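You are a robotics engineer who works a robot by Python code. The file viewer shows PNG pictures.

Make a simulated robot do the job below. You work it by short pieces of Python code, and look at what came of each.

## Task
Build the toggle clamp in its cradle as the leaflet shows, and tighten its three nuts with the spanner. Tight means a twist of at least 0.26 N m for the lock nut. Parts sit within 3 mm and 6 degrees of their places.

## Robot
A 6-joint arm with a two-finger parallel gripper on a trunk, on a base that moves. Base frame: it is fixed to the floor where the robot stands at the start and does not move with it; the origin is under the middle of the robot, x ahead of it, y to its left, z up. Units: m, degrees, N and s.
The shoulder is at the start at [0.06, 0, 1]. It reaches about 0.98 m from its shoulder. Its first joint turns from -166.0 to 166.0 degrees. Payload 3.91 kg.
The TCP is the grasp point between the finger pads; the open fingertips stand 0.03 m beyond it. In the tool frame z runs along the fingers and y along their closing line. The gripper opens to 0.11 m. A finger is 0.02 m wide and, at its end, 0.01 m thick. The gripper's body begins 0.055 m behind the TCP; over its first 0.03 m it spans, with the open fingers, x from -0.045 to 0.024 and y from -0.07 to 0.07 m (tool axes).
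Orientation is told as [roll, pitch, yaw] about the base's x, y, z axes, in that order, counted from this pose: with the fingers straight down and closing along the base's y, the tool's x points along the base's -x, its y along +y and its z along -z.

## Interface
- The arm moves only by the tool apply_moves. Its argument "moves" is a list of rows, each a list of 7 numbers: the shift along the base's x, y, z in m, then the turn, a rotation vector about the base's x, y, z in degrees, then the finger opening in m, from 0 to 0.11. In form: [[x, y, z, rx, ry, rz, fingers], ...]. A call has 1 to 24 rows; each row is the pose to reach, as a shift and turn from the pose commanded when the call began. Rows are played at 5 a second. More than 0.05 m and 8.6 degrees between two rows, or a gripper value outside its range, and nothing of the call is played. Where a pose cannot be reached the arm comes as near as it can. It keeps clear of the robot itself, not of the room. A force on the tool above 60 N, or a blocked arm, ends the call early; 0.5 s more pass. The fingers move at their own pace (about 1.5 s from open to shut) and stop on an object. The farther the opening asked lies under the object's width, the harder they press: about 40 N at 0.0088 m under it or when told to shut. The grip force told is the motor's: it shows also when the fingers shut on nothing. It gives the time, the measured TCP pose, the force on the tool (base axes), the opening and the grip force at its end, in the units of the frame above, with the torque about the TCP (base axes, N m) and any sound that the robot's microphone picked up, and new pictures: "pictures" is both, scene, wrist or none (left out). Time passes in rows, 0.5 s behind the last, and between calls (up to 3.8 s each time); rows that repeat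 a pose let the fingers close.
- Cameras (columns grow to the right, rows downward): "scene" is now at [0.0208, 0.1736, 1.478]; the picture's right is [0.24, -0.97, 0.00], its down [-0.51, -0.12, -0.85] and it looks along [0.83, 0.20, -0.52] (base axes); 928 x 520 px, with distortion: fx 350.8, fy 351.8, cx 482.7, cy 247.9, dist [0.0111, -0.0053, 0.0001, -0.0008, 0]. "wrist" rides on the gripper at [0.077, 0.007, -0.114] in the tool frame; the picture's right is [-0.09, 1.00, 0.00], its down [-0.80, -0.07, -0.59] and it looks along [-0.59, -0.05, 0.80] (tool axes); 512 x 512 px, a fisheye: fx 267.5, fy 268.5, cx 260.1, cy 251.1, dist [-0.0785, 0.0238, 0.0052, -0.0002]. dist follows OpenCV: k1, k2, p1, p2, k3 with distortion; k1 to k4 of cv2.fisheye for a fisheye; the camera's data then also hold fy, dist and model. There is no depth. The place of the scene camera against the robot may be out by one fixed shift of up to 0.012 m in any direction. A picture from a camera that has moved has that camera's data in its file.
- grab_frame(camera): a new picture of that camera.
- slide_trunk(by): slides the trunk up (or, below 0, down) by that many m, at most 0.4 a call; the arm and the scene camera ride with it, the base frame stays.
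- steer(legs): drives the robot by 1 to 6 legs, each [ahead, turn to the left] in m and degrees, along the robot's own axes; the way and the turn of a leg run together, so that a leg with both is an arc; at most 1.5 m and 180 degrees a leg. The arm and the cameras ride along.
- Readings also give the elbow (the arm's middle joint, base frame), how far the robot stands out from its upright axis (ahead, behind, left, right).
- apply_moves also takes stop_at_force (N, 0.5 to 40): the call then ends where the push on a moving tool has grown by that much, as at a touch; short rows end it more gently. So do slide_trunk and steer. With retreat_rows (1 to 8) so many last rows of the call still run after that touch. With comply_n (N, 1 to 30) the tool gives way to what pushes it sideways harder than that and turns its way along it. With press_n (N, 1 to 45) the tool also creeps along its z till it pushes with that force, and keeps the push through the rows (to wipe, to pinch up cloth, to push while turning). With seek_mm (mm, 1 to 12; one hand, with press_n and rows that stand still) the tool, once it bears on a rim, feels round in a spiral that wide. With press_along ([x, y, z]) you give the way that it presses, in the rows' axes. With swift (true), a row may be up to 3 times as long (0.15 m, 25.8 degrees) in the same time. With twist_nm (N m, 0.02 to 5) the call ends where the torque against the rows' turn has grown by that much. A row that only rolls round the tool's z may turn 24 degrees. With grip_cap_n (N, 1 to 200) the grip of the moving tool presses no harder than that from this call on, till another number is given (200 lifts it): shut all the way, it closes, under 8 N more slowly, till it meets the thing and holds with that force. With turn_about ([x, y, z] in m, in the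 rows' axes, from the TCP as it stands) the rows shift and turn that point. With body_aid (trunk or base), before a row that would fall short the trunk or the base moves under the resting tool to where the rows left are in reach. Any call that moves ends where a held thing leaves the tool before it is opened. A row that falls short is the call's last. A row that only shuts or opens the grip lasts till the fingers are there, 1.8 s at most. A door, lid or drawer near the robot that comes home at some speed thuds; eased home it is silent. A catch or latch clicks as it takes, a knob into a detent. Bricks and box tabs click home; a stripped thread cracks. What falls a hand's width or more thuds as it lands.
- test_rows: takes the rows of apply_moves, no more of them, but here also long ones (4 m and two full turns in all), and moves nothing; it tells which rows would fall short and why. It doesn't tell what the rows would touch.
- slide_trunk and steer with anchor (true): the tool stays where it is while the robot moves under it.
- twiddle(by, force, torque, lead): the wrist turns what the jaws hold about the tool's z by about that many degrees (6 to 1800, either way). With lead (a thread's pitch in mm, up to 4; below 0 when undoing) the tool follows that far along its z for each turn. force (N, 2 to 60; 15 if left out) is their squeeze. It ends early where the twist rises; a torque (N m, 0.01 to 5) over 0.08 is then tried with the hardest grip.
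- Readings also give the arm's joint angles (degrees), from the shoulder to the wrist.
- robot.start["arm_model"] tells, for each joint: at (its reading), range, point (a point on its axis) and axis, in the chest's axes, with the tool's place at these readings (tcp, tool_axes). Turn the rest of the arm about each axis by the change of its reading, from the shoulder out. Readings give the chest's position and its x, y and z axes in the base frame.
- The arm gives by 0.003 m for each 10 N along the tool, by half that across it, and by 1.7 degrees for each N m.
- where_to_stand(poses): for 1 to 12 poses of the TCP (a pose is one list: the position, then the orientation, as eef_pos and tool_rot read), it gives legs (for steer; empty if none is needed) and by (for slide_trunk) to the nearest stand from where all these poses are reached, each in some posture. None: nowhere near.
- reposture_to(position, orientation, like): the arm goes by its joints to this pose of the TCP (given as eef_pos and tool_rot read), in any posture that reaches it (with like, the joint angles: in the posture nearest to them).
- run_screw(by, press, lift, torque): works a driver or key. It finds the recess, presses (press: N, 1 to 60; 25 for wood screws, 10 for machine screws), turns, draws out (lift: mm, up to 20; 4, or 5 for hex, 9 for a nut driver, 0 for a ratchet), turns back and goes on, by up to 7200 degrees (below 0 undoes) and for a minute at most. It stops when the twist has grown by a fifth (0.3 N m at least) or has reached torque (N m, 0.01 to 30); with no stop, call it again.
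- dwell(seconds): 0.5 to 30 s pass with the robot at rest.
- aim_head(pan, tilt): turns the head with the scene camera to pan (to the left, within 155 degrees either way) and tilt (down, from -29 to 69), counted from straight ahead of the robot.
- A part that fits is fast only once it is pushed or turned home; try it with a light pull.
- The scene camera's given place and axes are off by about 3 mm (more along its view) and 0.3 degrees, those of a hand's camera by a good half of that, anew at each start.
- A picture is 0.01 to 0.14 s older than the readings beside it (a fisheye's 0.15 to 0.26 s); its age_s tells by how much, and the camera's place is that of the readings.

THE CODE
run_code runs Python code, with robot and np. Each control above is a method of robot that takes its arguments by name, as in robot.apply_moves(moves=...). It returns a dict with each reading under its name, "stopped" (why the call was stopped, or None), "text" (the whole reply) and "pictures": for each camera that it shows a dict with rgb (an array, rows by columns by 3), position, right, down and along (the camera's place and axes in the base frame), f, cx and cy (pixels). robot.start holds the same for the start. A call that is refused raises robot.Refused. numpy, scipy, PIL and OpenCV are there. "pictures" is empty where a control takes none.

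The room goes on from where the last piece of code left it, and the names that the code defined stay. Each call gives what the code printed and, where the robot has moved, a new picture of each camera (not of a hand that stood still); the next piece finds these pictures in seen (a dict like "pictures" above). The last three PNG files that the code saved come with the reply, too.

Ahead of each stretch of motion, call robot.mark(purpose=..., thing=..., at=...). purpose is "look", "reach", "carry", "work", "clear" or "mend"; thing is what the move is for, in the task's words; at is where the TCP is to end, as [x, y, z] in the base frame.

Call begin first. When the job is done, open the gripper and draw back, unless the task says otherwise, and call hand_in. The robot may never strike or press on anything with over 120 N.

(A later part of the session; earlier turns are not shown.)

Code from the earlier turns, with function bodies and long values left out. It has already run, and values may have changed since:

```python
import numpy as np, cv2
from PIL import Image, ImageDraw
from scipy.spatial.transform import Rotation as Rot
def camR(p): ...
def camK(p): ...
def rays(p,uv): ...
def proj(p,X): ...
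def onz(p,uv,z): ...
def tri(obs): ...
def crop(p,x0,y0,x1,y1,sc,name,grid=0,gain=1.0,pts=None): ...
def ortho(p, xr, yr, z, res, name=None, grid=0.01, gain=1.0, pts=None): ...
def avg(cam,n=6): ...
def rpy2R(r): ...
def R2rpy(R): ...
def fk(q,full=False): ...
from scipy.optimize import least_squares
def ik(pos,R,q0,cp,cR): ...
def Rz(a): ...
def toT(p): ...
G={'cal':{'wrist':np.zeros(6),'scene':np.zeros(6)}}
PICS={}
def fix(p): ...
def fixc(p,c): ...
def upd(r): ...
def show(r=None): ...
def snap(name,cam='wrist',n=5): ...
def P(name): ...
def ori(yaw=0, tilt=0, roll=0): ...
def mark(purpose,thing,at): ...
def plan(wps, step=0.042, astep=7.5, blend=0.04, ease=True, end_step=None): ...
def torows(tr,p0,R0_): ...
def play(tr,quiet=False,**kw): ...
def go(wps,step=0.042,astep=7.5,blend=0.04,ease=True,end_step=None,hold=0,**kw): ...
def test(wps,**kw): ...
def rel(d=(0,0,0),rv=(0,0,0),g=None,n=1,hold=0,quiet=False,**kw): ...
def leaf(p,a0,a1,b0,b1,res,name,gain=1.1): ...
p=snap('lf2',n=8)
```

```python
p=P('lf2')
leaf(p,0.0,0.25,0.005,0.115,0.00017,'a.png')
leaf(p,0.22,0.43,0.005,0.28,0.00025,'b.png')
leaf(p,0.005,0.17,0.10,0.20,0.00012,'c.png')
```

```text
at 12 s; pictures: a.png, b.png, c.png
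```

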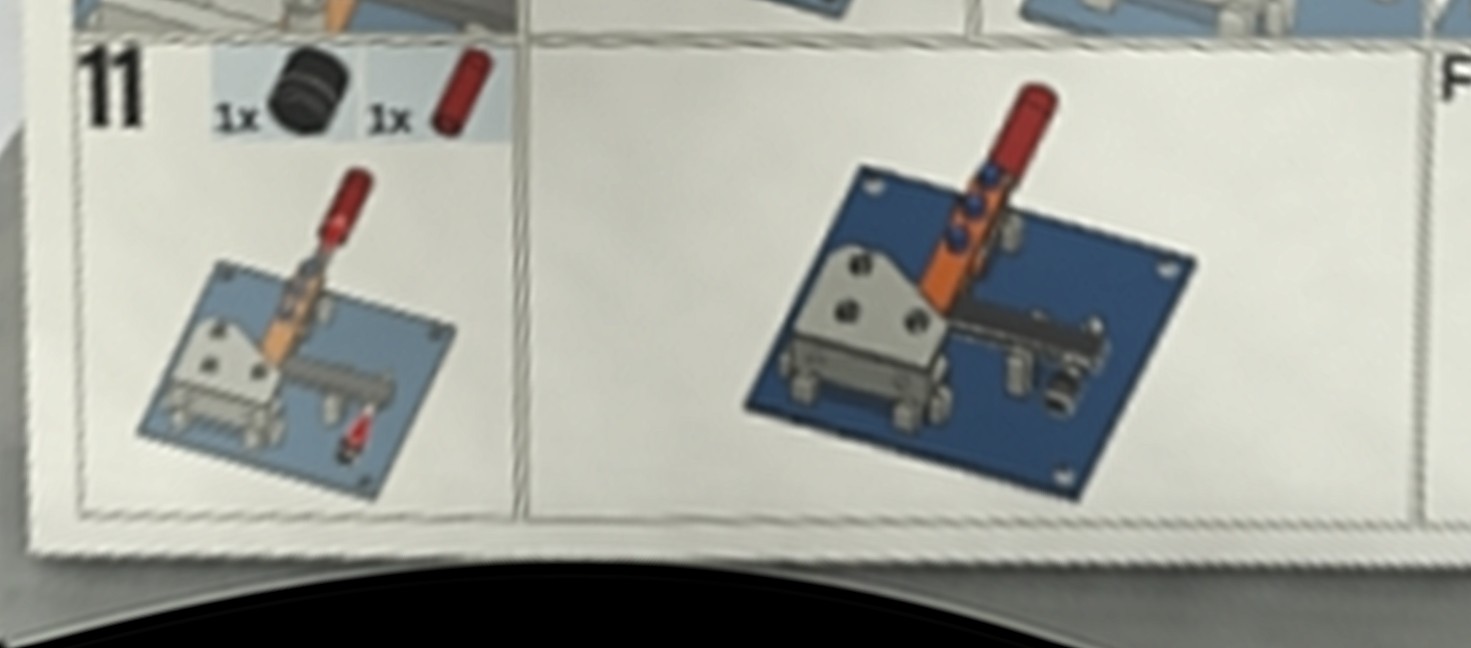

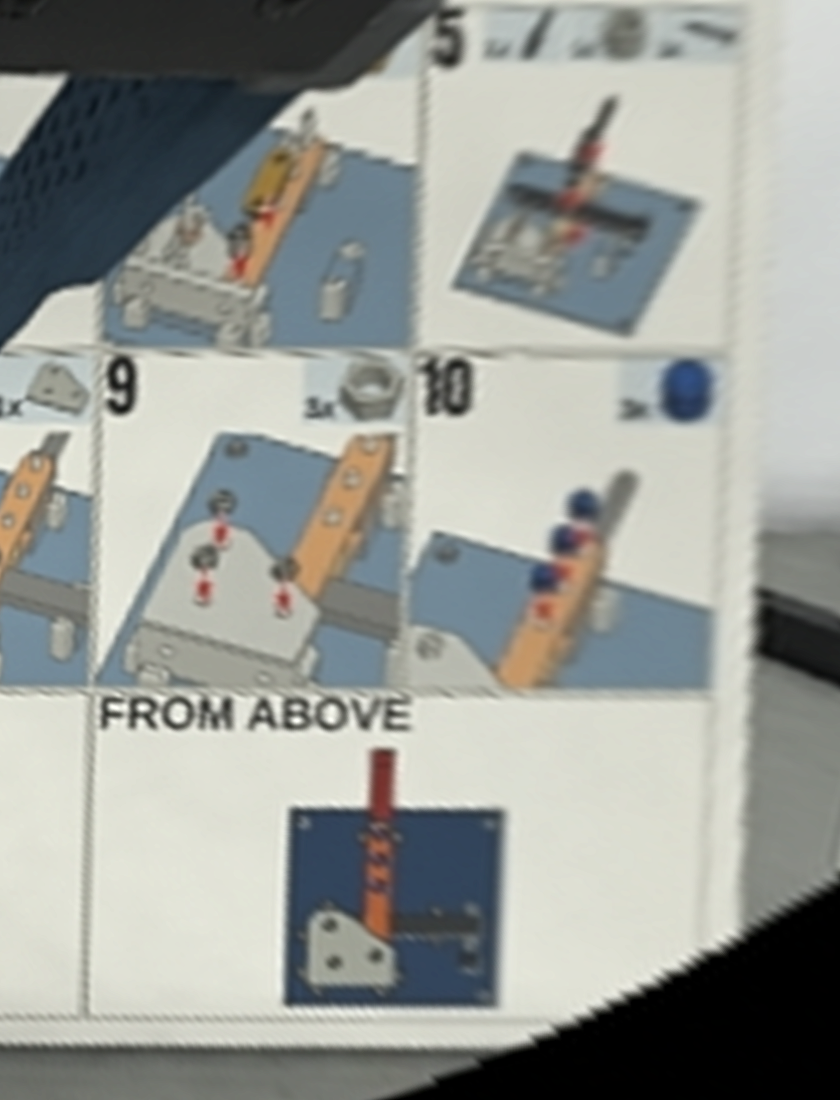

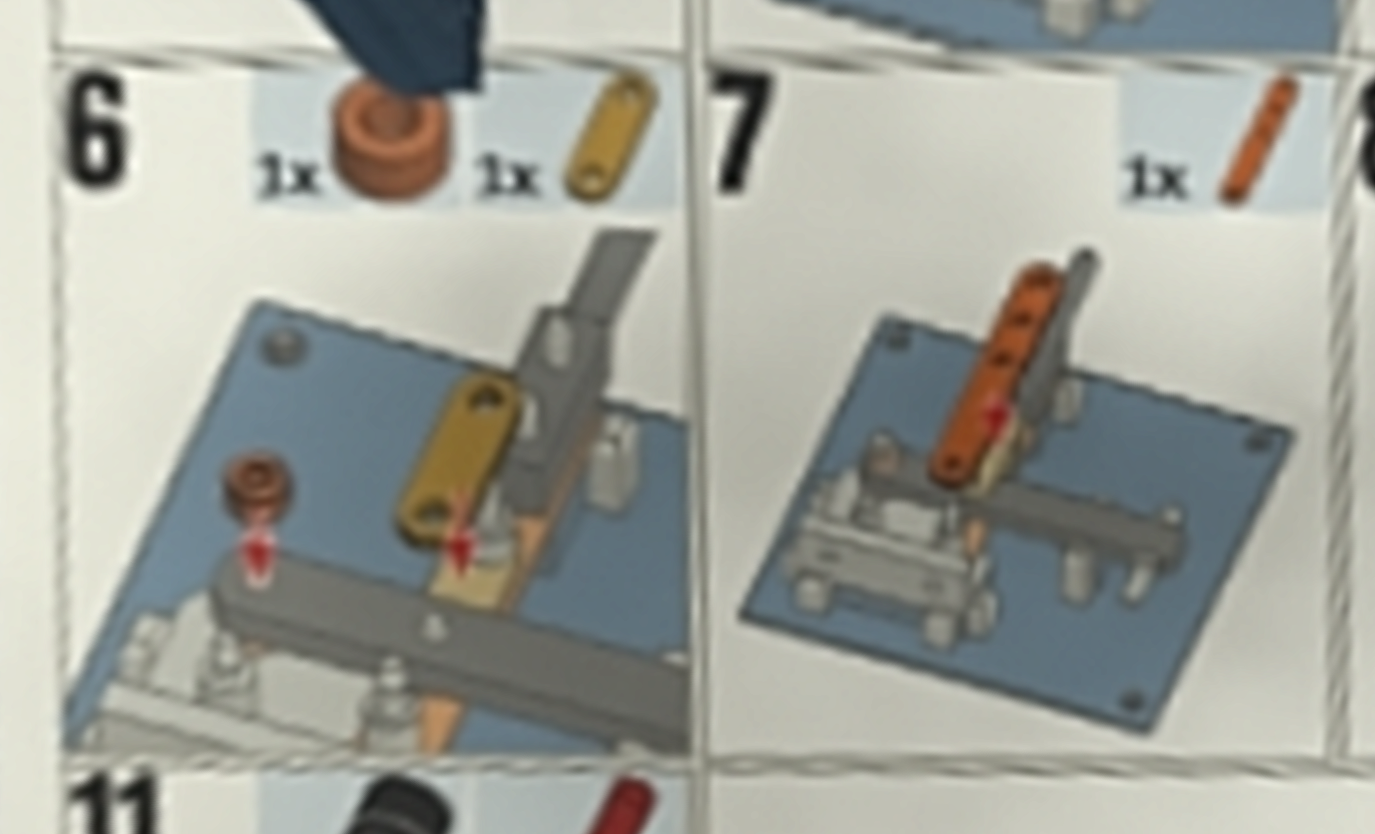

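```python
crop(P('s4'),270,210,355,275,14,'a.png',grid=10,gain=1.5)
crop(P('S0'),320,298,395,355,14,'b.png',grid=10,gain=1.5)
crop(P('cr1'),440,210,512,295,12,'c.png',grid=10,gain=1.3)
```

```text
at 12 s; pictures: a.png, b.png, c.png
```

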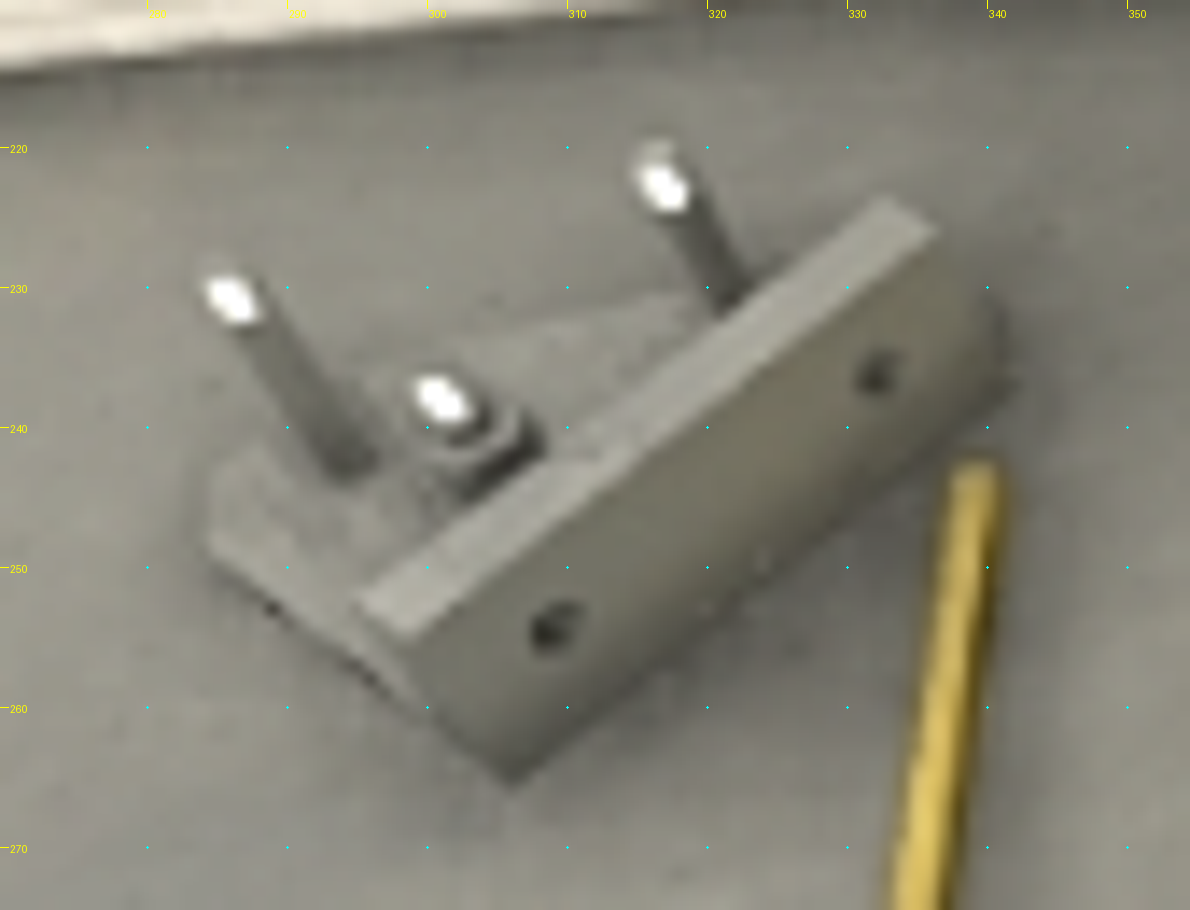

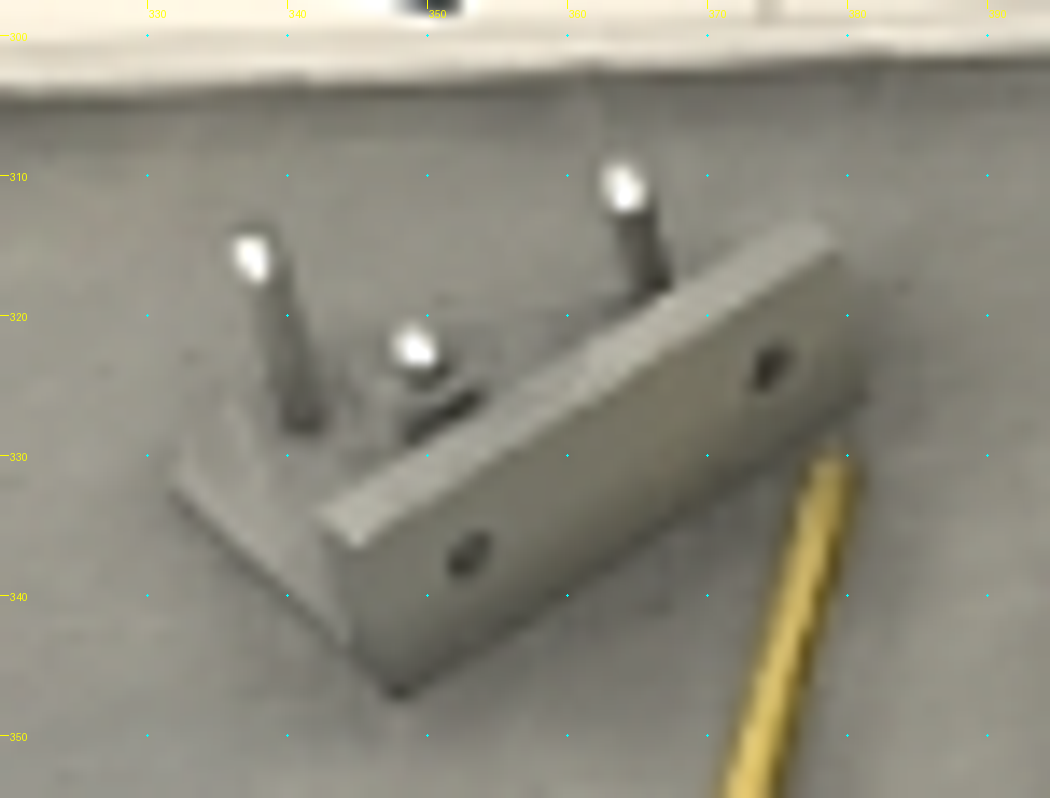

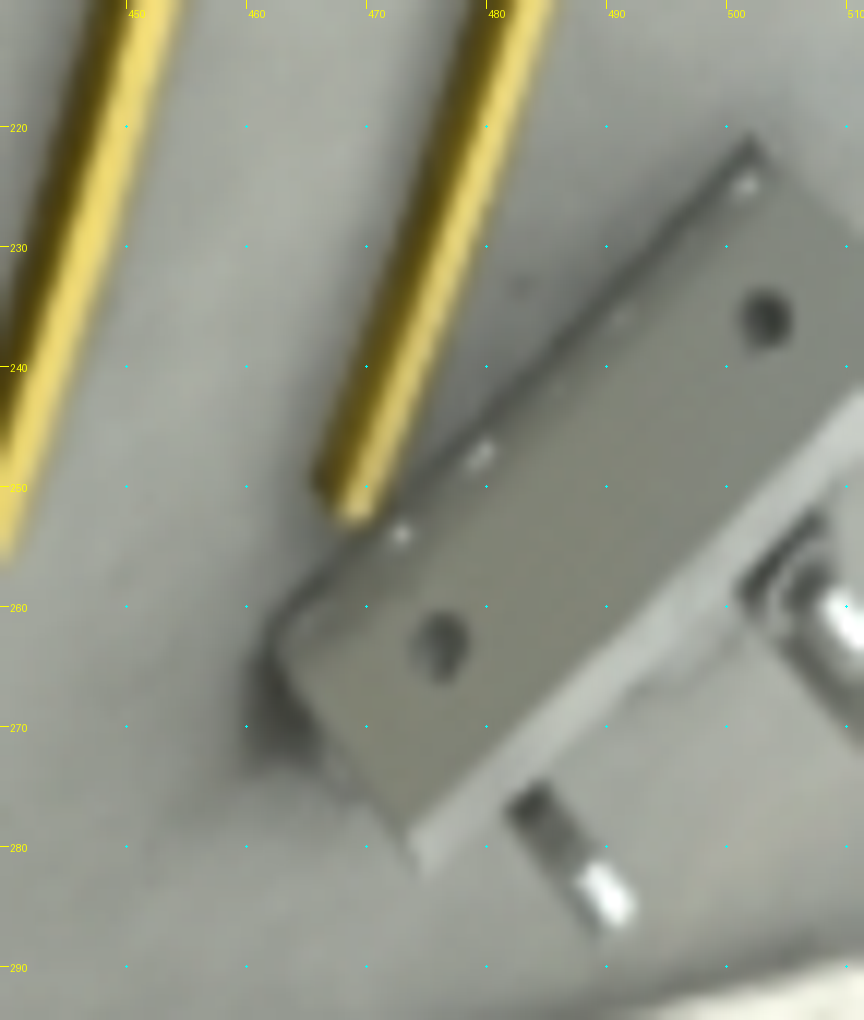

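```python
s4,s0,c1=P('s4'),P('S0'),P('cr1')
A,e=tri([(s4,(336.3,226)),(s0,(379.7,315.3)),(c1,(473.5,279))]); print(A,e)
B,e=tri([(s4,(298.8,255)),(s0,(345.2,336.5))]); print(B,e)
print(tri([(s4,(308.7,254.3)),(s0,(353,337)),(c1,(503.2,236))]))
print(tri([(s4,(332,236)),(s0,(374.5,323.6)),(c1,(476.2,263.3))]))
print(tri([(s4,(306,265.7)),(s0,(348,347.3)),(c1,(502.2,220.7))]))
print(onz(s4,[(336.3,226),(298.8,255),(295,252.3),(332.7,223.3)],A[2]))
```

```text
[0.7467 0.3754 0.8827] [array([ 0.3, -1.1]), array([-0.2, -1.5]), array([-0.2, -4.4])]
[0.6735 0.4394 0.884 ] [array([0.3, 0.2]), array([-0.2, -0.2])]
(array([0.6926, 0.4307, 0.8653]), [array([ 0.2, -1.5]), array([-0.5, -1. ]), array([-0.7, -3.8])])
(array([0.7358, 0.3889, 0.8651]), [array([ 0.2, -1.2]), array([-0.3, -1.2]), array([-0.4, -3.9])])
(array([0.6802, 0.4427, 0.8448]), [array([-0.2, -1.6]), array([-0.3, -1. ]), array([-1. , -3.8])])
[[0.7436 0.3757 0.8827]
 [0.6752 0.4409 0.8827]
 [0.6833 0.4496 0.8827]
 [0.7526 0.3841 0.8827]]
at 12 s; pictures: none, as the robot has not moved
```

```python
mark("reach","the clamp's base",(0.72,0.405,0.965))
go([((0.79,0.47,1.035),ori(-15,25),0.08),((0.725,0.40,0.965),ori(-42),0.05)],blend=0.08)
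p=snap('b1')
crop(p,130,60,430,290,4.6,'a.png',grid=20,gain=1.15)
```

```text
t=14.9 p=[725.8 403.1 966.4] rpy=[  0.1  -0.1 -42.3] F=[0.5 0.  0.4] M=[ 0.03 -0.02 -0.03] gap=0.0498 gf=0.1 q=[-41  36  80   0  64  83] zc=1.0003  ["joints allow a turn about the tool's z of: [90.0, -250.0]"]
at 15 s; pictures: scene, wrist, a.png
```

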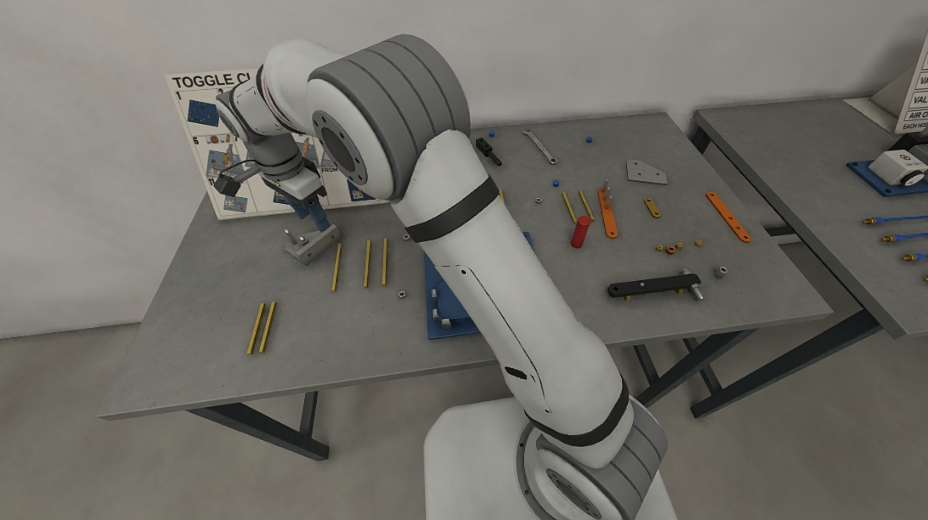

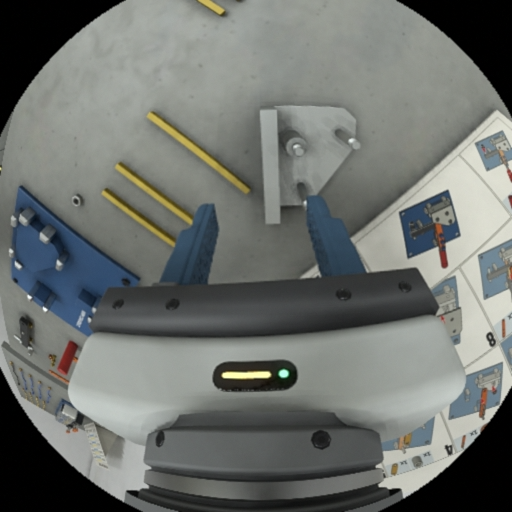

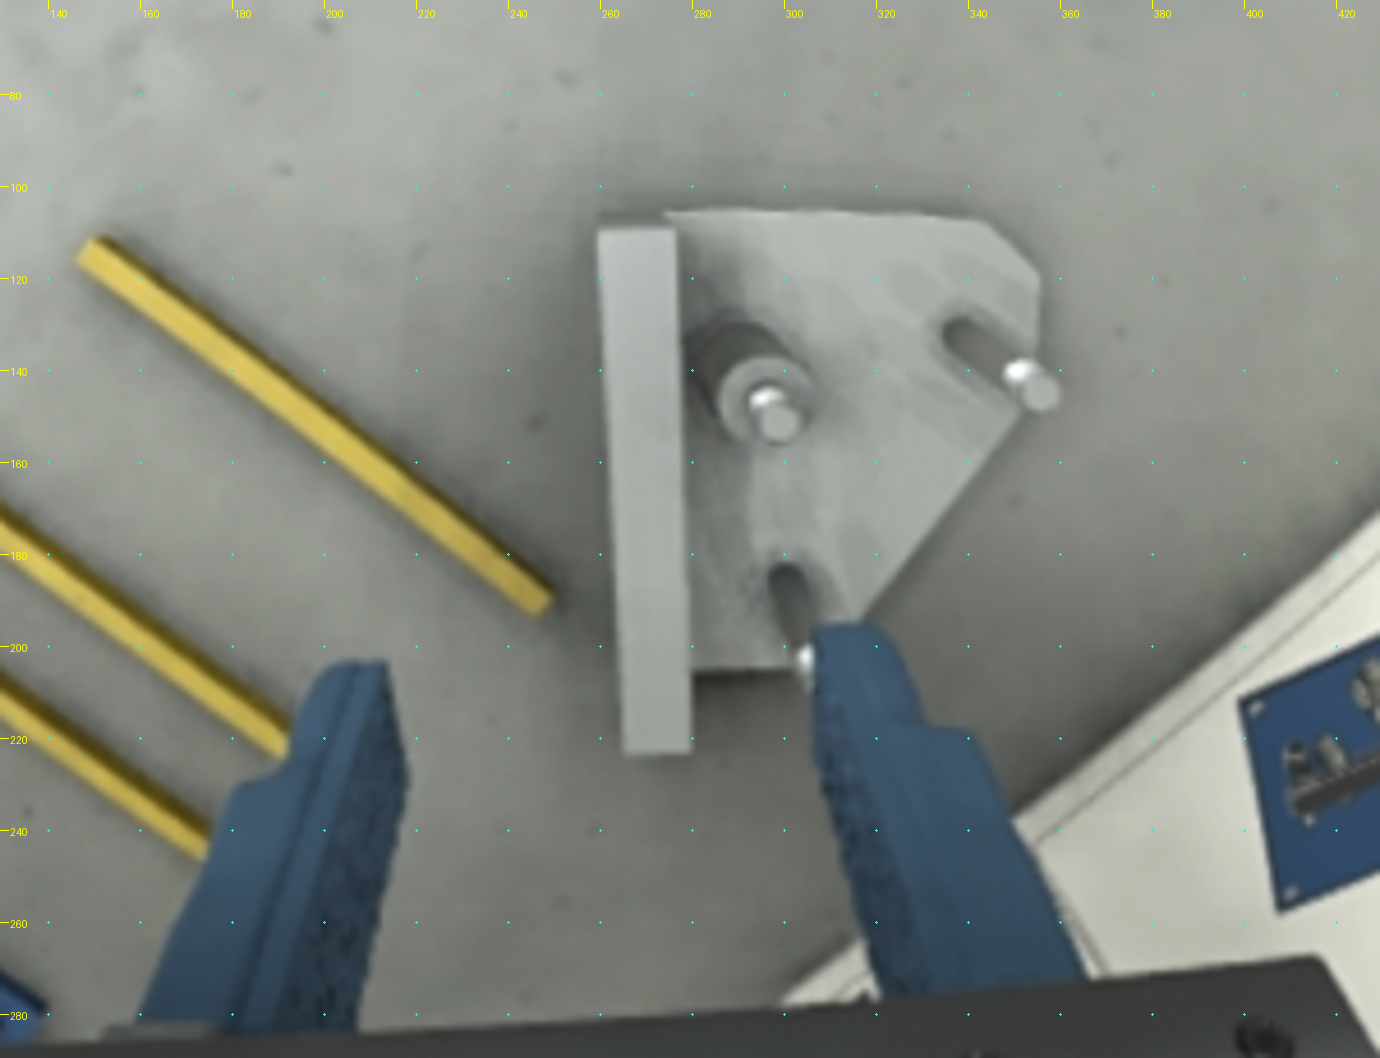

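```python
lib4=r'''
def plane_img(p,O,ex,ey,na,nb,res):
    A,B=np.meshgrid(np.arange(na)*res,np.arange(nb)*res)
    X=O+A[...,None]*ex+B[...,None]*ey
    uv=proj(p,X).astype(np.float32)
    g=cv2.cvtColor(p['rgb'],cv2.COLOR_RGB2GRAY).astype(np.float32)
    im=cv2.remap(g,uv[...,0],uv[...,1],cv2.INTER_CUBIC)
    m=cv2.remap(validmask(p),uv[...,0],uv[...,1],cv2.INTER_NEAREST)
    m[((X-p['position'])@p['along'])<0.02]=0
    return im,m
def tool_pts(p,X):  # points in the tool frame to table frame
    return np.asarray(X)@p['tR'].T+p['tp']
def validmask(p):
    h,w=p['rgb'].shape[:2]; m=np.zeros((h,w),np.uint8)
    if p['model']=='fisheye':
        cv2.circle(m,(260,251),275,1,-1)
        cv2.fillPoly(m,[np.array([(0,512),(0,400),(60,370),(82,310),(98,280),(425,260),(445,310),(475,370),(512,400),(512,512)])],0)
        g=p.get('gap',0.11)
        if 'tp' in p:
            for s in (-1,1):
                X=[(x,s*(g/2+y),z) for x in(-0.014,0.014) for y,z in((-0.002,0.033),(0.014,0.033),(0.026,0.0),(0.03,-0.06),(-0.002,-0.06))]
                cv2.fillConvexPoly(m,cv2.convexHull(np.round(proj(p,tool_pts(p,X))).astype(np.int32)),0)
        m[:3]=0; m[:,:3]=0; m[:,-3:]=0
    else: m[3:-3,3:-3]=1
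    return m
def match_plane(names,O,ex,ey,la,lb,res,half,srch,maxn=200,thr=0.8,q=0.02,hp=6,mind=None):
    na,nb=int(la/res),int(lb/res); ims={}
    for n in names:
        im,m=plane_img(P(n),O,ex,ey,na,nb,res)
        im=cv2.GaussianBlur(im,(0,0),1.0)-cv2.GaussianBlur(im,(0,0),hp)
        ims[n]=(im,cv2.erode(m,np.ones((2*half+3,2*half+3),np.uint8)))
    tracks=[]; used=np.zeros((nb,na),np.uint8)
    for i,n in enumerate(names[:-1]):
        im,m=ims[n]; mm=(m*(1-used)).astype(np.uint8); b=half+srch+1; mm[:b]=0; mm[-b:]=0; mm[:,:b]=0; mm[:,-b:]=0
        c=cv2.goodFeaturesToTrack(im,maxn,q,mind or half,mask=mm,blockSize=7)
        if c is None: continue
        for x,y in c.reshape(-1,2).astype(int):
            T=im[y-half:y+half+1,x-half:x+half+1]; ob={n:proj(P(n),O+x*res*ex+y*res*ey)}
            for k in names[i+1:]:
                im2,m2=ims[k]
                if not m2[y,x]: continue
                C=cv2.matchTemplate(im2[y-half-srch:y+half+srch+1,x-half-srch:x+half+srch+1],T,cv2.TM_CCOEFF_NORMED)
                j,l=np.unravel_index(C.argmax(),C.shape)
                if C[j,l]<thr or j in(0,2*srch) or l in (0,2*srch): continue
                W=C[j-1:j+2,l-1:l+2].astype(float); gx=(W[1,2]-W[1,0])/2; gy=(W[2,1]-W[0,1])/2
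                H=np.array([[W[1,2]+W[1,0]-2*W[1,1],(W[2,2]+W[0,0]-W[0,2]-W[2,0])/4],[0,W[2,1]+W[0,1]-2*W[1,1]]]); H[1,0]=H[0,1]
                ev=np.linalg.eigvalsh(H)
                if ev[1]>-0.004: continue
                d=-np.linalg.solve(H,[gx,gy])
                if abs(d).max()>1: continue
                ob[k]=proj(P(k),O+(x+l-srch+d[0])*res*ex+(y+j-srch+d[1])*res*ey)
            if len(ob)>1: tracks.append(ob); cv2.circle(used,(int(x),int(y)),half,1,-1)
    return tracks
'''
open('lib4.py','w').write(lib4); exec(lib4)
O=np.array([0.832,0.66,0.85]); ex=np.array([0,-1.,0]); ey=np.array([0.527,0,0.85])
TL=match_plane(['lf2','lf1','b1','cr1','S2','S0','S1'],O,ex,ey,0.42,0.30,0.0008,14,12,thr=0.72,hp=10)
from collections import Counter
print(len(TL),Counter(k for t in TL for k in t))
TT=match_plane(['b1','cr1','W2','s4','S2','S0','S1','W0'],np.array([0.43,-0.55,0.848]),np.array([1.,0,0]),np.array([0,1.,0]),0.67,1.25,0.001,11,10,thr=0.75,q=0.002,maxn=400)
print(len(TT),Counter(k for t in TT for k in t))
```

```text
292 Counter({'S0': 183, 'S1': 172, 'S2': 149, 'lf2': 118, 'lf1': 96, 'b1': 26, 'cr1': 12})
685 Counter({'S0': 499, 'S2': 471, 'S1': 470, 's4': 329, 'W2': 93, 'W0': 55, 'cr1': 52, 'b1': 36})
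at 15 s; pictures: none, as the robot has not moved
```

```python
lib5=r'''
from scipy.sparse import lil_matrix
def ba(tracks,planes=None,sig_t=0.0004,sig_r=0.0006,verbose=True,intr=False):
    names=sorted({k for t in tracks for k in t}); ni={n:i for i,n in enumerate(names)}
    planes=planes or [None]*len(tracks)
    X0=np.array([tri([(P(k),uv) for k,uv in t.items()])[0] for t in tracks])
    obs={n:([i for i,t in enumerate(tracks) if n in t],np.array([t[n] for t in tracks if n in t])) for n in names}
    pl=sorted({p for p in planes if p}); pidx=[i for i,p in enumerate(planes) if p]; pk=np.array([pl.index(planes[i]) for i in pidx],int)
    z0=np.array([np.median(X0[[i for i in pidx if planes[i]==p],2]) for p in pl])
    for i,k in zip(pidx,pk): X0[i]=np.mean([onz(P(n),np.array(uv),z0[k]) for n,uv in tracks[i].items()],0)
    nc=15+6*len(names)+len(pl)
    def cam(x,n):
        p=PICS[n]; w=p['model']=='fisheye'; q=fixc(p,x[0:6] if w else x[6:12]); e=x[15+6*ni[n]:21+6*ni[n]]
        q['position']=q['position']+e[:3]+(0 if w else x[12:15]); Rr=Rot.from_rotvec(e[3:]).as_matrix()
        for k in('right','down','along'): q[k]=Rr@q[k]
        return q
    sg=np.r_[[.002]*3,[.003]*3,[.004]*3,[.006]*3,[.007]*3,np.concatenate([([sig_t]*3+[sig_r]*3) if n not in('S0','S1','W0') else ([.002]*3+[.002]*3) for n in names])]
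    def res(x):
        X=x[nc:].reshape(-1,3); r=[((proj(cam(x,n),X[obs[n][0]])-obs[n][1])/0.25).ravel() for n in names]
        r=np.concatenate(r); r=np.sign(r)*np.sqrt(4*np.log1p((r/2)**2))
        return np.r_[r,x[:len(sg)]/sg,(X[pidx,2]-x[len(sg):nc][pk])/0.0002 if pidx else []]
    x0=np.r_[G['cal']['wrist'],G['cal']['scene'],np.zeros(3+6*len(names)),z0,X0.ravel()]
    S=lil_matrix((len(res(x0)),len(x0)),dtype=int); r=0
    for n in names:
        for i in obs[n][0]:
            S[r:r+2,0:15]=1; S[r:r+2,15+6*ni[n]:21+6*ni[n]]=1; S[r:r+2,nc+3*i:nc+3*i+3]=1; r+=2
    for j in range(len(sg)): S[r,j]=1; r+=1
    for i,k in zip(pidx,pk): S[r,nc+3*i+2]=1; S[r,len(sg)+k]=1; r+=1
    from scipy.optimize._numdiff import approx_derivative, group_columns
    import scipy.sparse as sp, scipy.sparse.linalg as spl
    S=S.tocsr(); gr=group_columns(S); x=x0; lam=1e-4; f=res(x)
    for it in range(40):
        J=approx_derivative(res,x,method='2-point',abs_step=1e-7,sparsity=(S,gr),f0=f); H=(J.T@J).tocsc(); g=J.T@f
        while True:
            dx=-spl.spsolve(H+lam*sp.diags(H.diagonal()+1e-6),g); f2=res(x+dx)
            if f2@f2<f@f or lam>1e3: break
            lam*=5
        imp=f@f-f2@f2; x=x+dx; f=f2; lam=max(lam/8,1e-12)
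        if imp<0.02 and lam<1e-7: break
    lu=spl.splu(H); sd=np.array([np.sqrt(lu.solve(np.eye(len(x),1,-i).ravel())[i]) for i in list(range(15))+list(range(len(sg),nc))])
    X=x[nc:].reshape(-1,3)
    if verbose:
        print('it',it,'wrist mm',x[:3]*1e3,'+-',sd[:3]*1e3,'deg',np.degrees(x[3:6]),'+-',np.degrees(sd[3:6]))
        print('scene mm',x[6:9]*1e3,'deg',np.degrees(x[9:12]),'shift',x[12:15]*1e3,'planes',dict(zip(pl,x[len(sg):nc])),sd[15:])
        for n in names:
            e=np.linalg.norm(proj(cam(x,n),X[obs[n][0]])-obs[n][1],axis=1); d=x[15+6*ni[n]:21+6*ni[n]]
            print(n,len(e),'med %.2f p90 %.2f'%(np.median(e),np.percentile(e,90)),np.round(d[:3]*1e3,2),np.round(np.degrees(d[3:]),3))
    return x,X,{n:cam(x,n) for n in names}
def speck_tracks(names,z,xr=(0.43,1.1),yr=(-0.55,0.7),res=0.0006,half=10,srch=10,thr=0.7):
    O=np.array([xr[0],yr[0],z]); T=match_plane(names,O,np.array([1.,0,0]),np.array([0,1.,0]),xr[1]-xr[0],yr[1]-yr[0],res,half,srch,thr=thr,q=0.00005,maxn=1500,hp=7)
    out=[]
    for t in T:
        ok=True
        for n,uv in t.items():
            p=P(n); X=onz(p,np.array(uv),z); a=np.linspace(-1,1,9)*(half+8)*res
            g=proj(p,X+np.array([(i,j,0) for i in a for j in a])); g=np.clip(np.round(g).astype(int),0,[p['rgb'].shape[1]-1,p['rgb'].shape[0]-1])
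            c=p['rgb'][g[:,1],g[:,0]].astype(float); m=c.mean(1)
            if (np.abs(c-m[:,None]).max()>10) or np.percentile(m,97)-np.percentile(m,4)>0.17*m.mean() or m.mean()<60: ok=False
        if ok: out.append(t)
    return out
'''
open('lib5.py','w').write(lib5); exec(lib5)
TS=speck_tracks(['b1','cr1','W2','lf1','lf2','s4','S0'],0.848)
print(len(TS),Counter(k for t in TS for k in t))
TS=[t for t in TS if any(PICS[k]['model']=='fisheye' for k in t)]
TLw=[t for t in TL if any(PICS[k]['model']=='fisheye' for k in t)]
x,X,cams=ba(TLw+TS,[None]*len(TLw)+['table']*len(TS))
ortho(P('b1'),(0.45,0.85),(0.15,0.65),0.848,0.0005,'a.png',grid=0.05,pts=X[len(TLw):])
ortho(P('cr1'),(0.45,0.85),(0.15,0.65),0.848,0.0005,'b.png',grid=0.05,pts=X[len(TLw):])
```

```text
569 Counter({'s4': 307, 'cr1': 277, 'S0': 273, 'W2': 262, 'b1': 127, 'lf1': 38, 'lf2': 6})
it 39 wrist mm [-1.3618  0.4341 -2.9245] +- [0.7823 0.713  0.5182] deg [-0.1851  0.1731 -0.1278] +- [0.0367 0.035  0.0365]
scene mm [-1.3324 -0.701   0.2815] deg [ 0.0308  0.1705 -0.1981] shift [2.8014 0.2419 2.529 ] planes {'table': np.float64(0.8507970574158309)} [0.0008]
S0 142 med 0.39 p90 2.86 [ 0.32  0.14 -0.14] [0.032 0.037 0.099]
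S1 7 med 0.07 p90 2.48 [ 0.95 -0.42  0.64] [ 0.047 -0.05  -0.082]
S2 16 med 0.09 p90 2.38 [-0.06  0.11  0.03] [-0.005 -0.     0.02 ]
W2 262 med 0.24 p90 0.71 [-0.43  0.47 -0.65] [-0.002  0.088  0.   ]
b1 153 med 0.15 p90 1.17 [0.03 0.25 0.01] [-0.032 -0.032 -0.084]
cr1 289 med 0.14 p90 0.37 [ 0.52 -0.95  0.53] [-0.07   0.013 -0.07 ]
lf1 134 med 0.07 p90 1.49 [-0.42 -0.54 -0.6 ] [-0.037 -0.059  0.069]
lf2 124 med 0.08 p90 0.57 [0.29 0.77 0.72] [-0.031 -0.004  0.096]
s4 156 med 0.33 p90 2.05 [ 0.02 -0.1  -0.05] [-0.01   0.001 -0.02 ]
at 15 s; pictures: a.png, b.png
```

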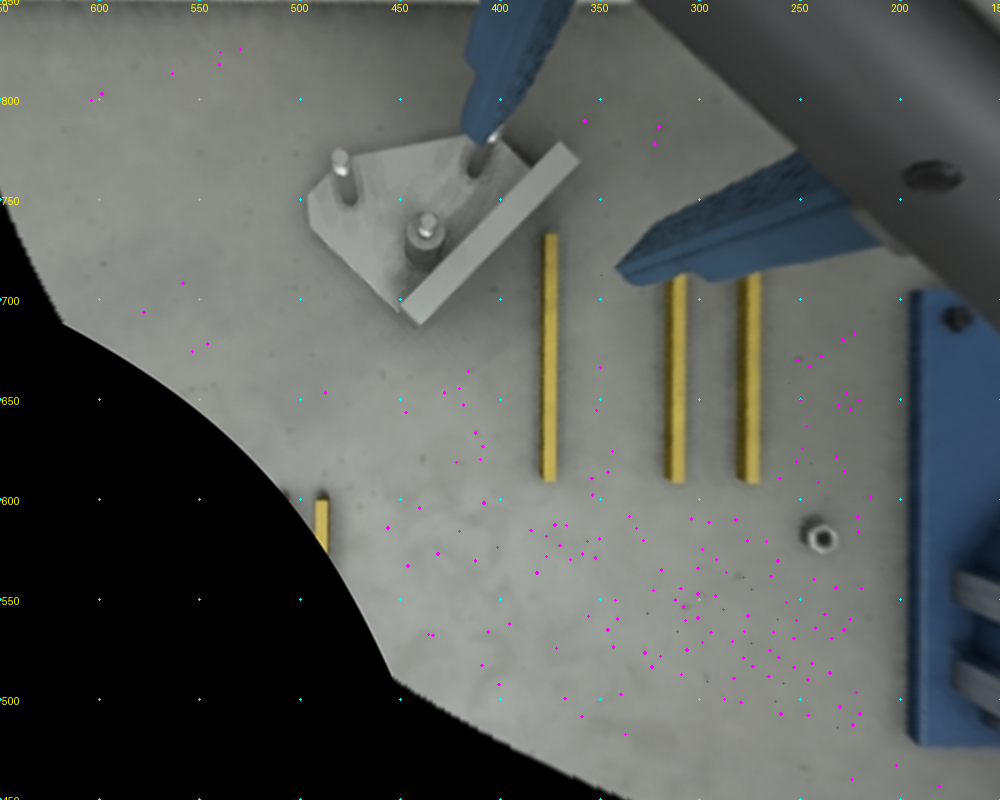

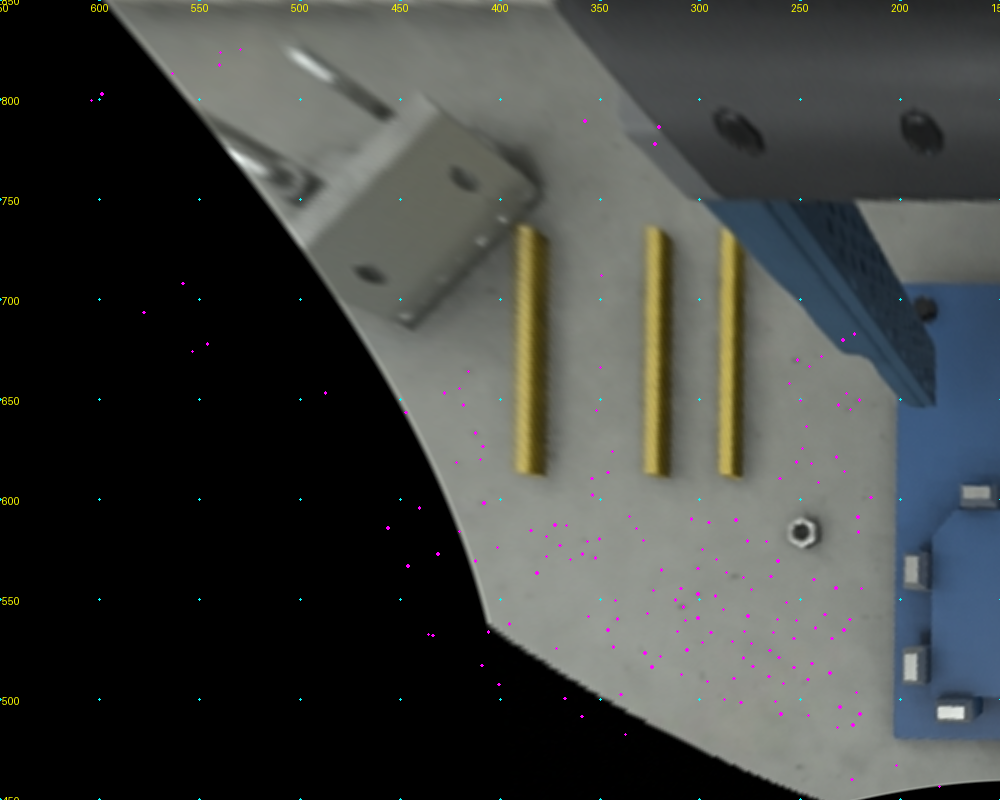

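```python
for n in ['cr1','lf1','lf2','b1']:
    p=PICS[n]; print(n,p['tR'].T@(p['position']-p['tp'])*1e3, np.round(Rot.from_matrix(p['tR'].T@camR(p)).as_euler('xyz',degrees=True),2))
p=robot.start['pictures']['wrist']; R=rpy2R(robot.start['tool_rot']); print(R.T@(p['position']-np.array(robot.start['eef_pos']))*1e3,np.round(Rot.from_matrix(R.T@camR(p)).as_euler('xyz',degrees=True),2))
G['cal']['wrist']=x[:6].copy()
sc=x[6:12].copy(); sc[:3]+=camR(PICS['s4']).T@x[12:15]; G['cal']['scene']=sc
def fpts(g): return [(xx,s*g/2,zz) for s in(-1,1) for xx in(-0.01,0.01) for zz in (0.03,0.02,0.01,0)]
p=P('b1'); crop(p,180,180,350,290,8,'a.png',grid=10,gain=1.6,pts=proj(p,tool_pts(p,fpts(0.0498))))
p=P('cr1'); crop(p,110,180,430,290,4.5,'b.png',grid=10,gain=1.6,pts=proj(p,tool_pts(p,fpts(0.1099))))
```

```text
cr1 [  78.0399    6.1987 -113.111 ] [-36.45   0.04  95.12]
lf1 [  77.5565    6.3016 -113.5258] [-36.49   0.03  95.05]
lf2 [  78.0994    5.8257 -113.7035] [-36.5    0.09  95.13]
b1 [  76.1249    3.5377 -113.927 ] [-36.46   0.1   94.9 ]
[  76.1885    6.633  -113.    ] [-36.35   0.    95.08]
at 15 s; pictures: a.png, b.png
```

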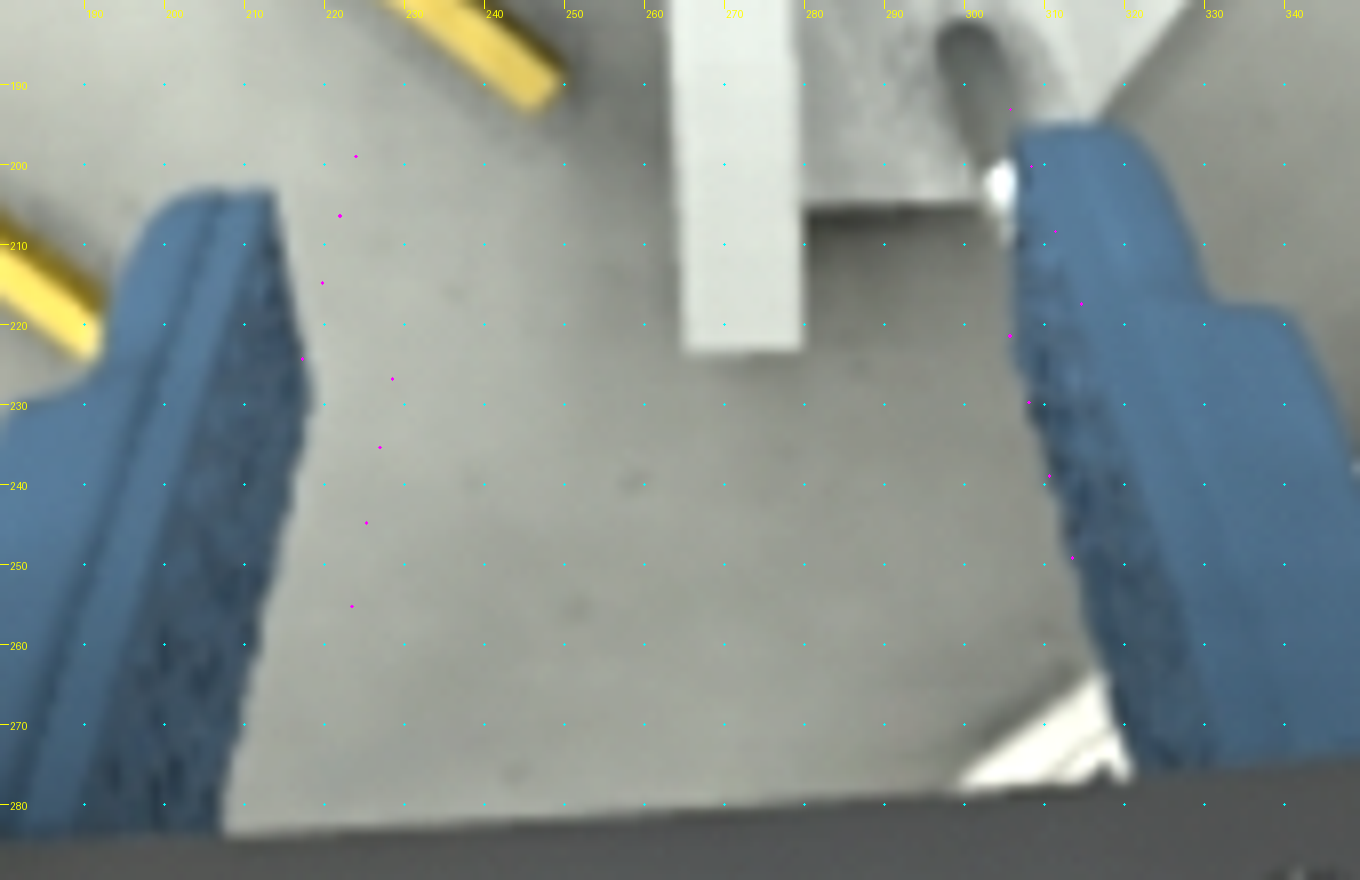

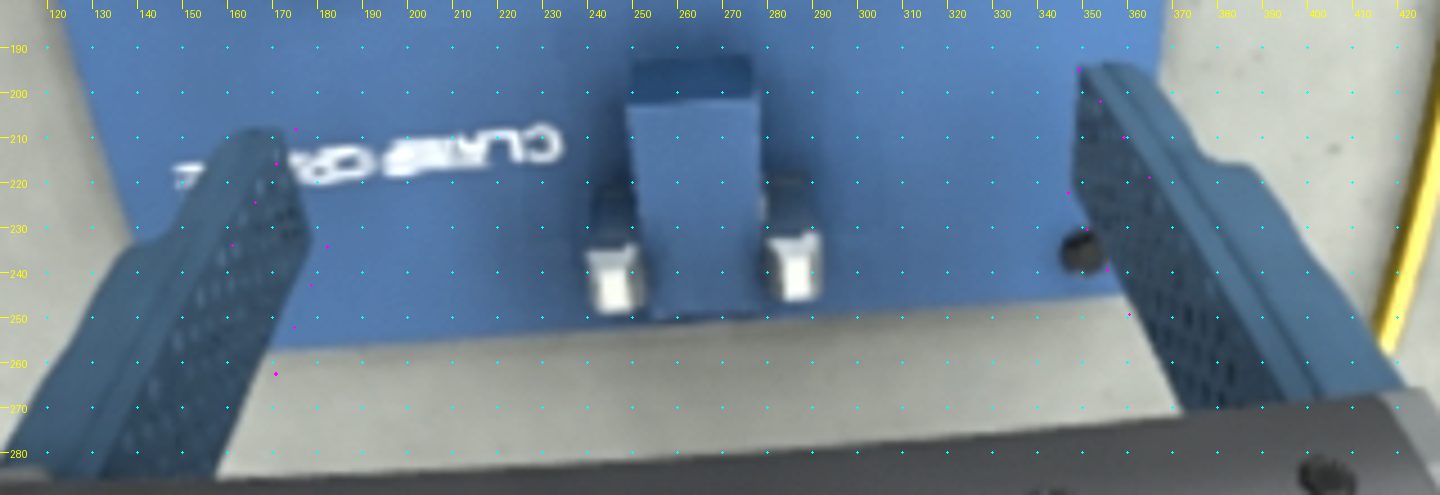

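```python
r=upd(robot.dwell(seconds=0.5)); show()
p=snap('b1b'); q=PICS['b1b']
print(q['tR'].T@(q['position']-q['tp'])*1e3, np.round(Rot.from_matrix(q['tR'].T@camR(q)).as_euler('xyz',degrees=True),2))
print(q['position'],PICS['b1']['position'])
crop(p,180,180,350,290,8,'a.png',grid=10,gain=1.6,pts=proj(p,tool_pts(p,fpts(G['gap']))))
```

```text
t=15.4 p=[725.9 403.3 966. ] rpy=[  0.1   0.  -42.1] F=[-1.2 -0.9 -0.4] M=[0.01 0.01 0.  ] gap=0.0498 gf=0.1 q=[-41  36  80   0  64  83] zc=1.0003  ['mean force: [0.23, -0.18, 0.31]']
[  76.3115    3.804  -113.8935] [-36.56   0.11  95.08]
[0.6717 0.4571 1.0799] [0.6716 0.457  1.0802]
at 15 s; pictures: scene, wrist, a.png
```

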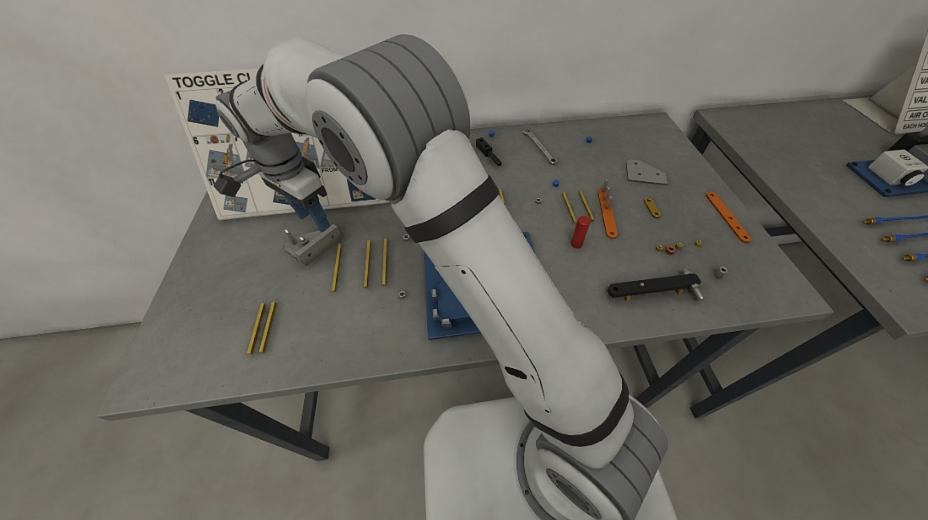

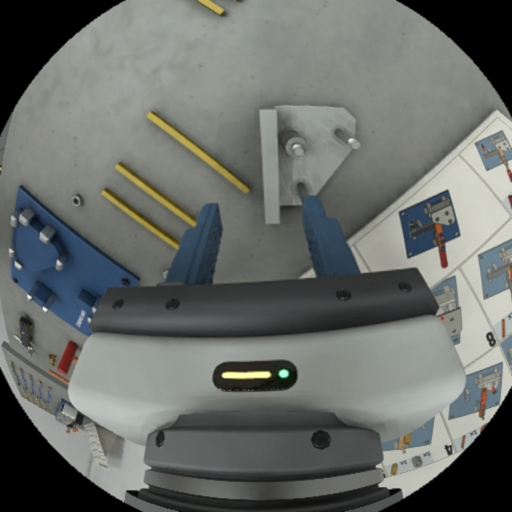

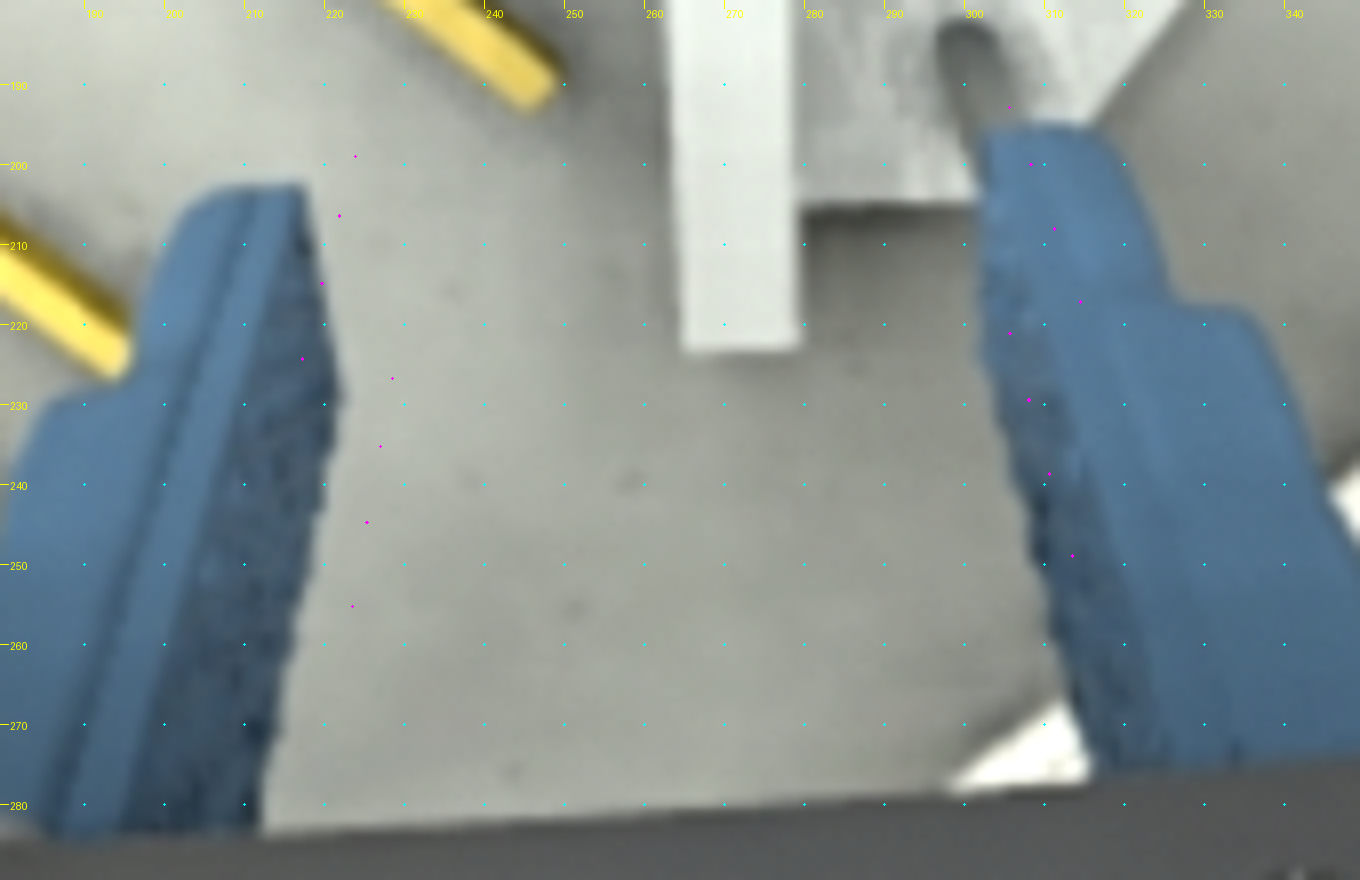

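```python
meas=[(np.array([582.6,-197.1,1120.8])/1e3,rpy2R([0,0.1,-0.2]))]+[(PICS[n]['tp'],PICS[n]['tR']) for n in ['cr1','lf1','lf2']]
tg=[((0.62,0.10,0.96),ori(0)),((0.895,0.37,1.092),ori(0,50)),((0.875,0.53,1.055),ori(0,46)),((0.725,0.40,0.965),ori(-42))]
cmd=[(np.array([0.5826,-0.1971,1.1208]),rpy2R([0,0.0,-0.2]))]
for (mp,mR),(tp,tR) in zip(meas,tg):
    cmd.append((cmd[-1][0]+np.array(tp)-mp,tR@mR.T@cmd[-1][1]))
for n,(cp,cR) in zip(['W2','cr1','lf1','lf2','b1'],cmd):
    for lab,p in (('given',PICS[n]),('ba   ',cams[n])):
        print(n,lab,np.round(cR.T@(p['position']-cp)*1e3,2), np.round(Rot.from_matrix(cR.T@camR(p)).as_euler('xyz',degrees=True),2))
    if 'tp' in PICS[n]: print('   read-cmd',np.round((PICS[n]['tp']-cp)*1e3,2),np.round(Rot.from_matrix(PICS[n]['tR']@cR.T).as_rotvec(degrees=True),2))
```

```text
W2 given [  78.31    7.32 -114.1 ] [-36.35  -0.09  95.12]
W2 ba    [  80.24    6.56 -116.07] [-36.44  -0.03  94.91]
cr1 given [  79.26    6.42 -114.04] [-36.36  -0.07  95.32]
cr1 ba    [  80.25    4.25 -117.18] [-36.54  -0.08  95.19]
   read-cmd [-1.44 -0.25  0.8 ] [-0.1  0.1 -0.2]
lf1 given [  77.33    7.85 -115.26] [-36.31  -0.16  95.31]
lf1 ba    [  79.56    6.09 -117.82] [-36.55  -0.07  95.04]
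   read-cmd [-1.27  0.84  0.8 ] [ 0.09  0.2  -0.31]
lf2 given [  80.22    4.93 -114.87] [-36.52  -0.05  94.98]
lf2 ba    [  81.      4.47 -117.77] [-36.7    0.06  94.68]
   read-cmd [-2.3  -0.98 -0.7 ] [-0.21 -0.    0.  ]
b1 given [  78.89    4.37 -114.49] [-36.56   0.06  95.04]
b1 ba    [  80.54    3.34 -117.1 ] [-36.79   0.13  94.92]
   read-cmd [-1.54  2.13  0.7 ] [-0.1  -0.05 -0.15]
at 15 s; pictures: none, as the robot has not moved
```

```python
RTC=Rot.from_euler('xyz',[-36.58,0.0,94.97],degrees=True).as_matrix()
def toolcam(t,R=None):
    R=RTC if R is None else R
    p=dict(PICS['b1']); p['position']=np.array(t); p['right'],p['down'],p['along']=R[:,0],R[:,1],R[:,2]; return p
ob=[(0.1099,-1,1,(171.8,207.8)),(0.1099,1,1,(349.5,194.3)),(0.1099,-1,-1,(178.4,233)),(0.1099,1,-1,(347.6,221.5)),
    (0.0498,-1,1,(217.5,202.3)),(0.0498,1,1,(302.2,195.3)),(0.0498,-1,-1,(222.4,229.3)),(0.0498,1,-1,(301.6,224))]
def f(z):
    c=toolcam(z[:3]); return np.concatenate([proj(c,np.array([sx*z[3],sy*(g+z[4])/2,0.03]))-uv for g,sy,sx,uv in ob])
s=least_squares(f,[0.077,0.007,-0.114,0.01,0],x_scale=1e-3); print(s.x*1e3,np.round(s.fun,2))
for n in ['W2','cr1','lf1','lf2','b1']: pass
crop(P('cr1'),150,190,200,250,14,'a.png',grid=10,gain=1.6)
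crop(P('cr1'),330,180,380,240,14,'b.png',grid=10,gain=1.6)
```

```text
[  77.1483    6.3129 -113.1874    9.6747    0.6607] [-0.25 -0.04  0.12 -0.37  0.26  0.51 -0.21 -0.4  -0.02  0.04 -0.41  0.44  0.09  0.2   0.49 -0.37]
at 15 s; pictures: a.png, b.png
```

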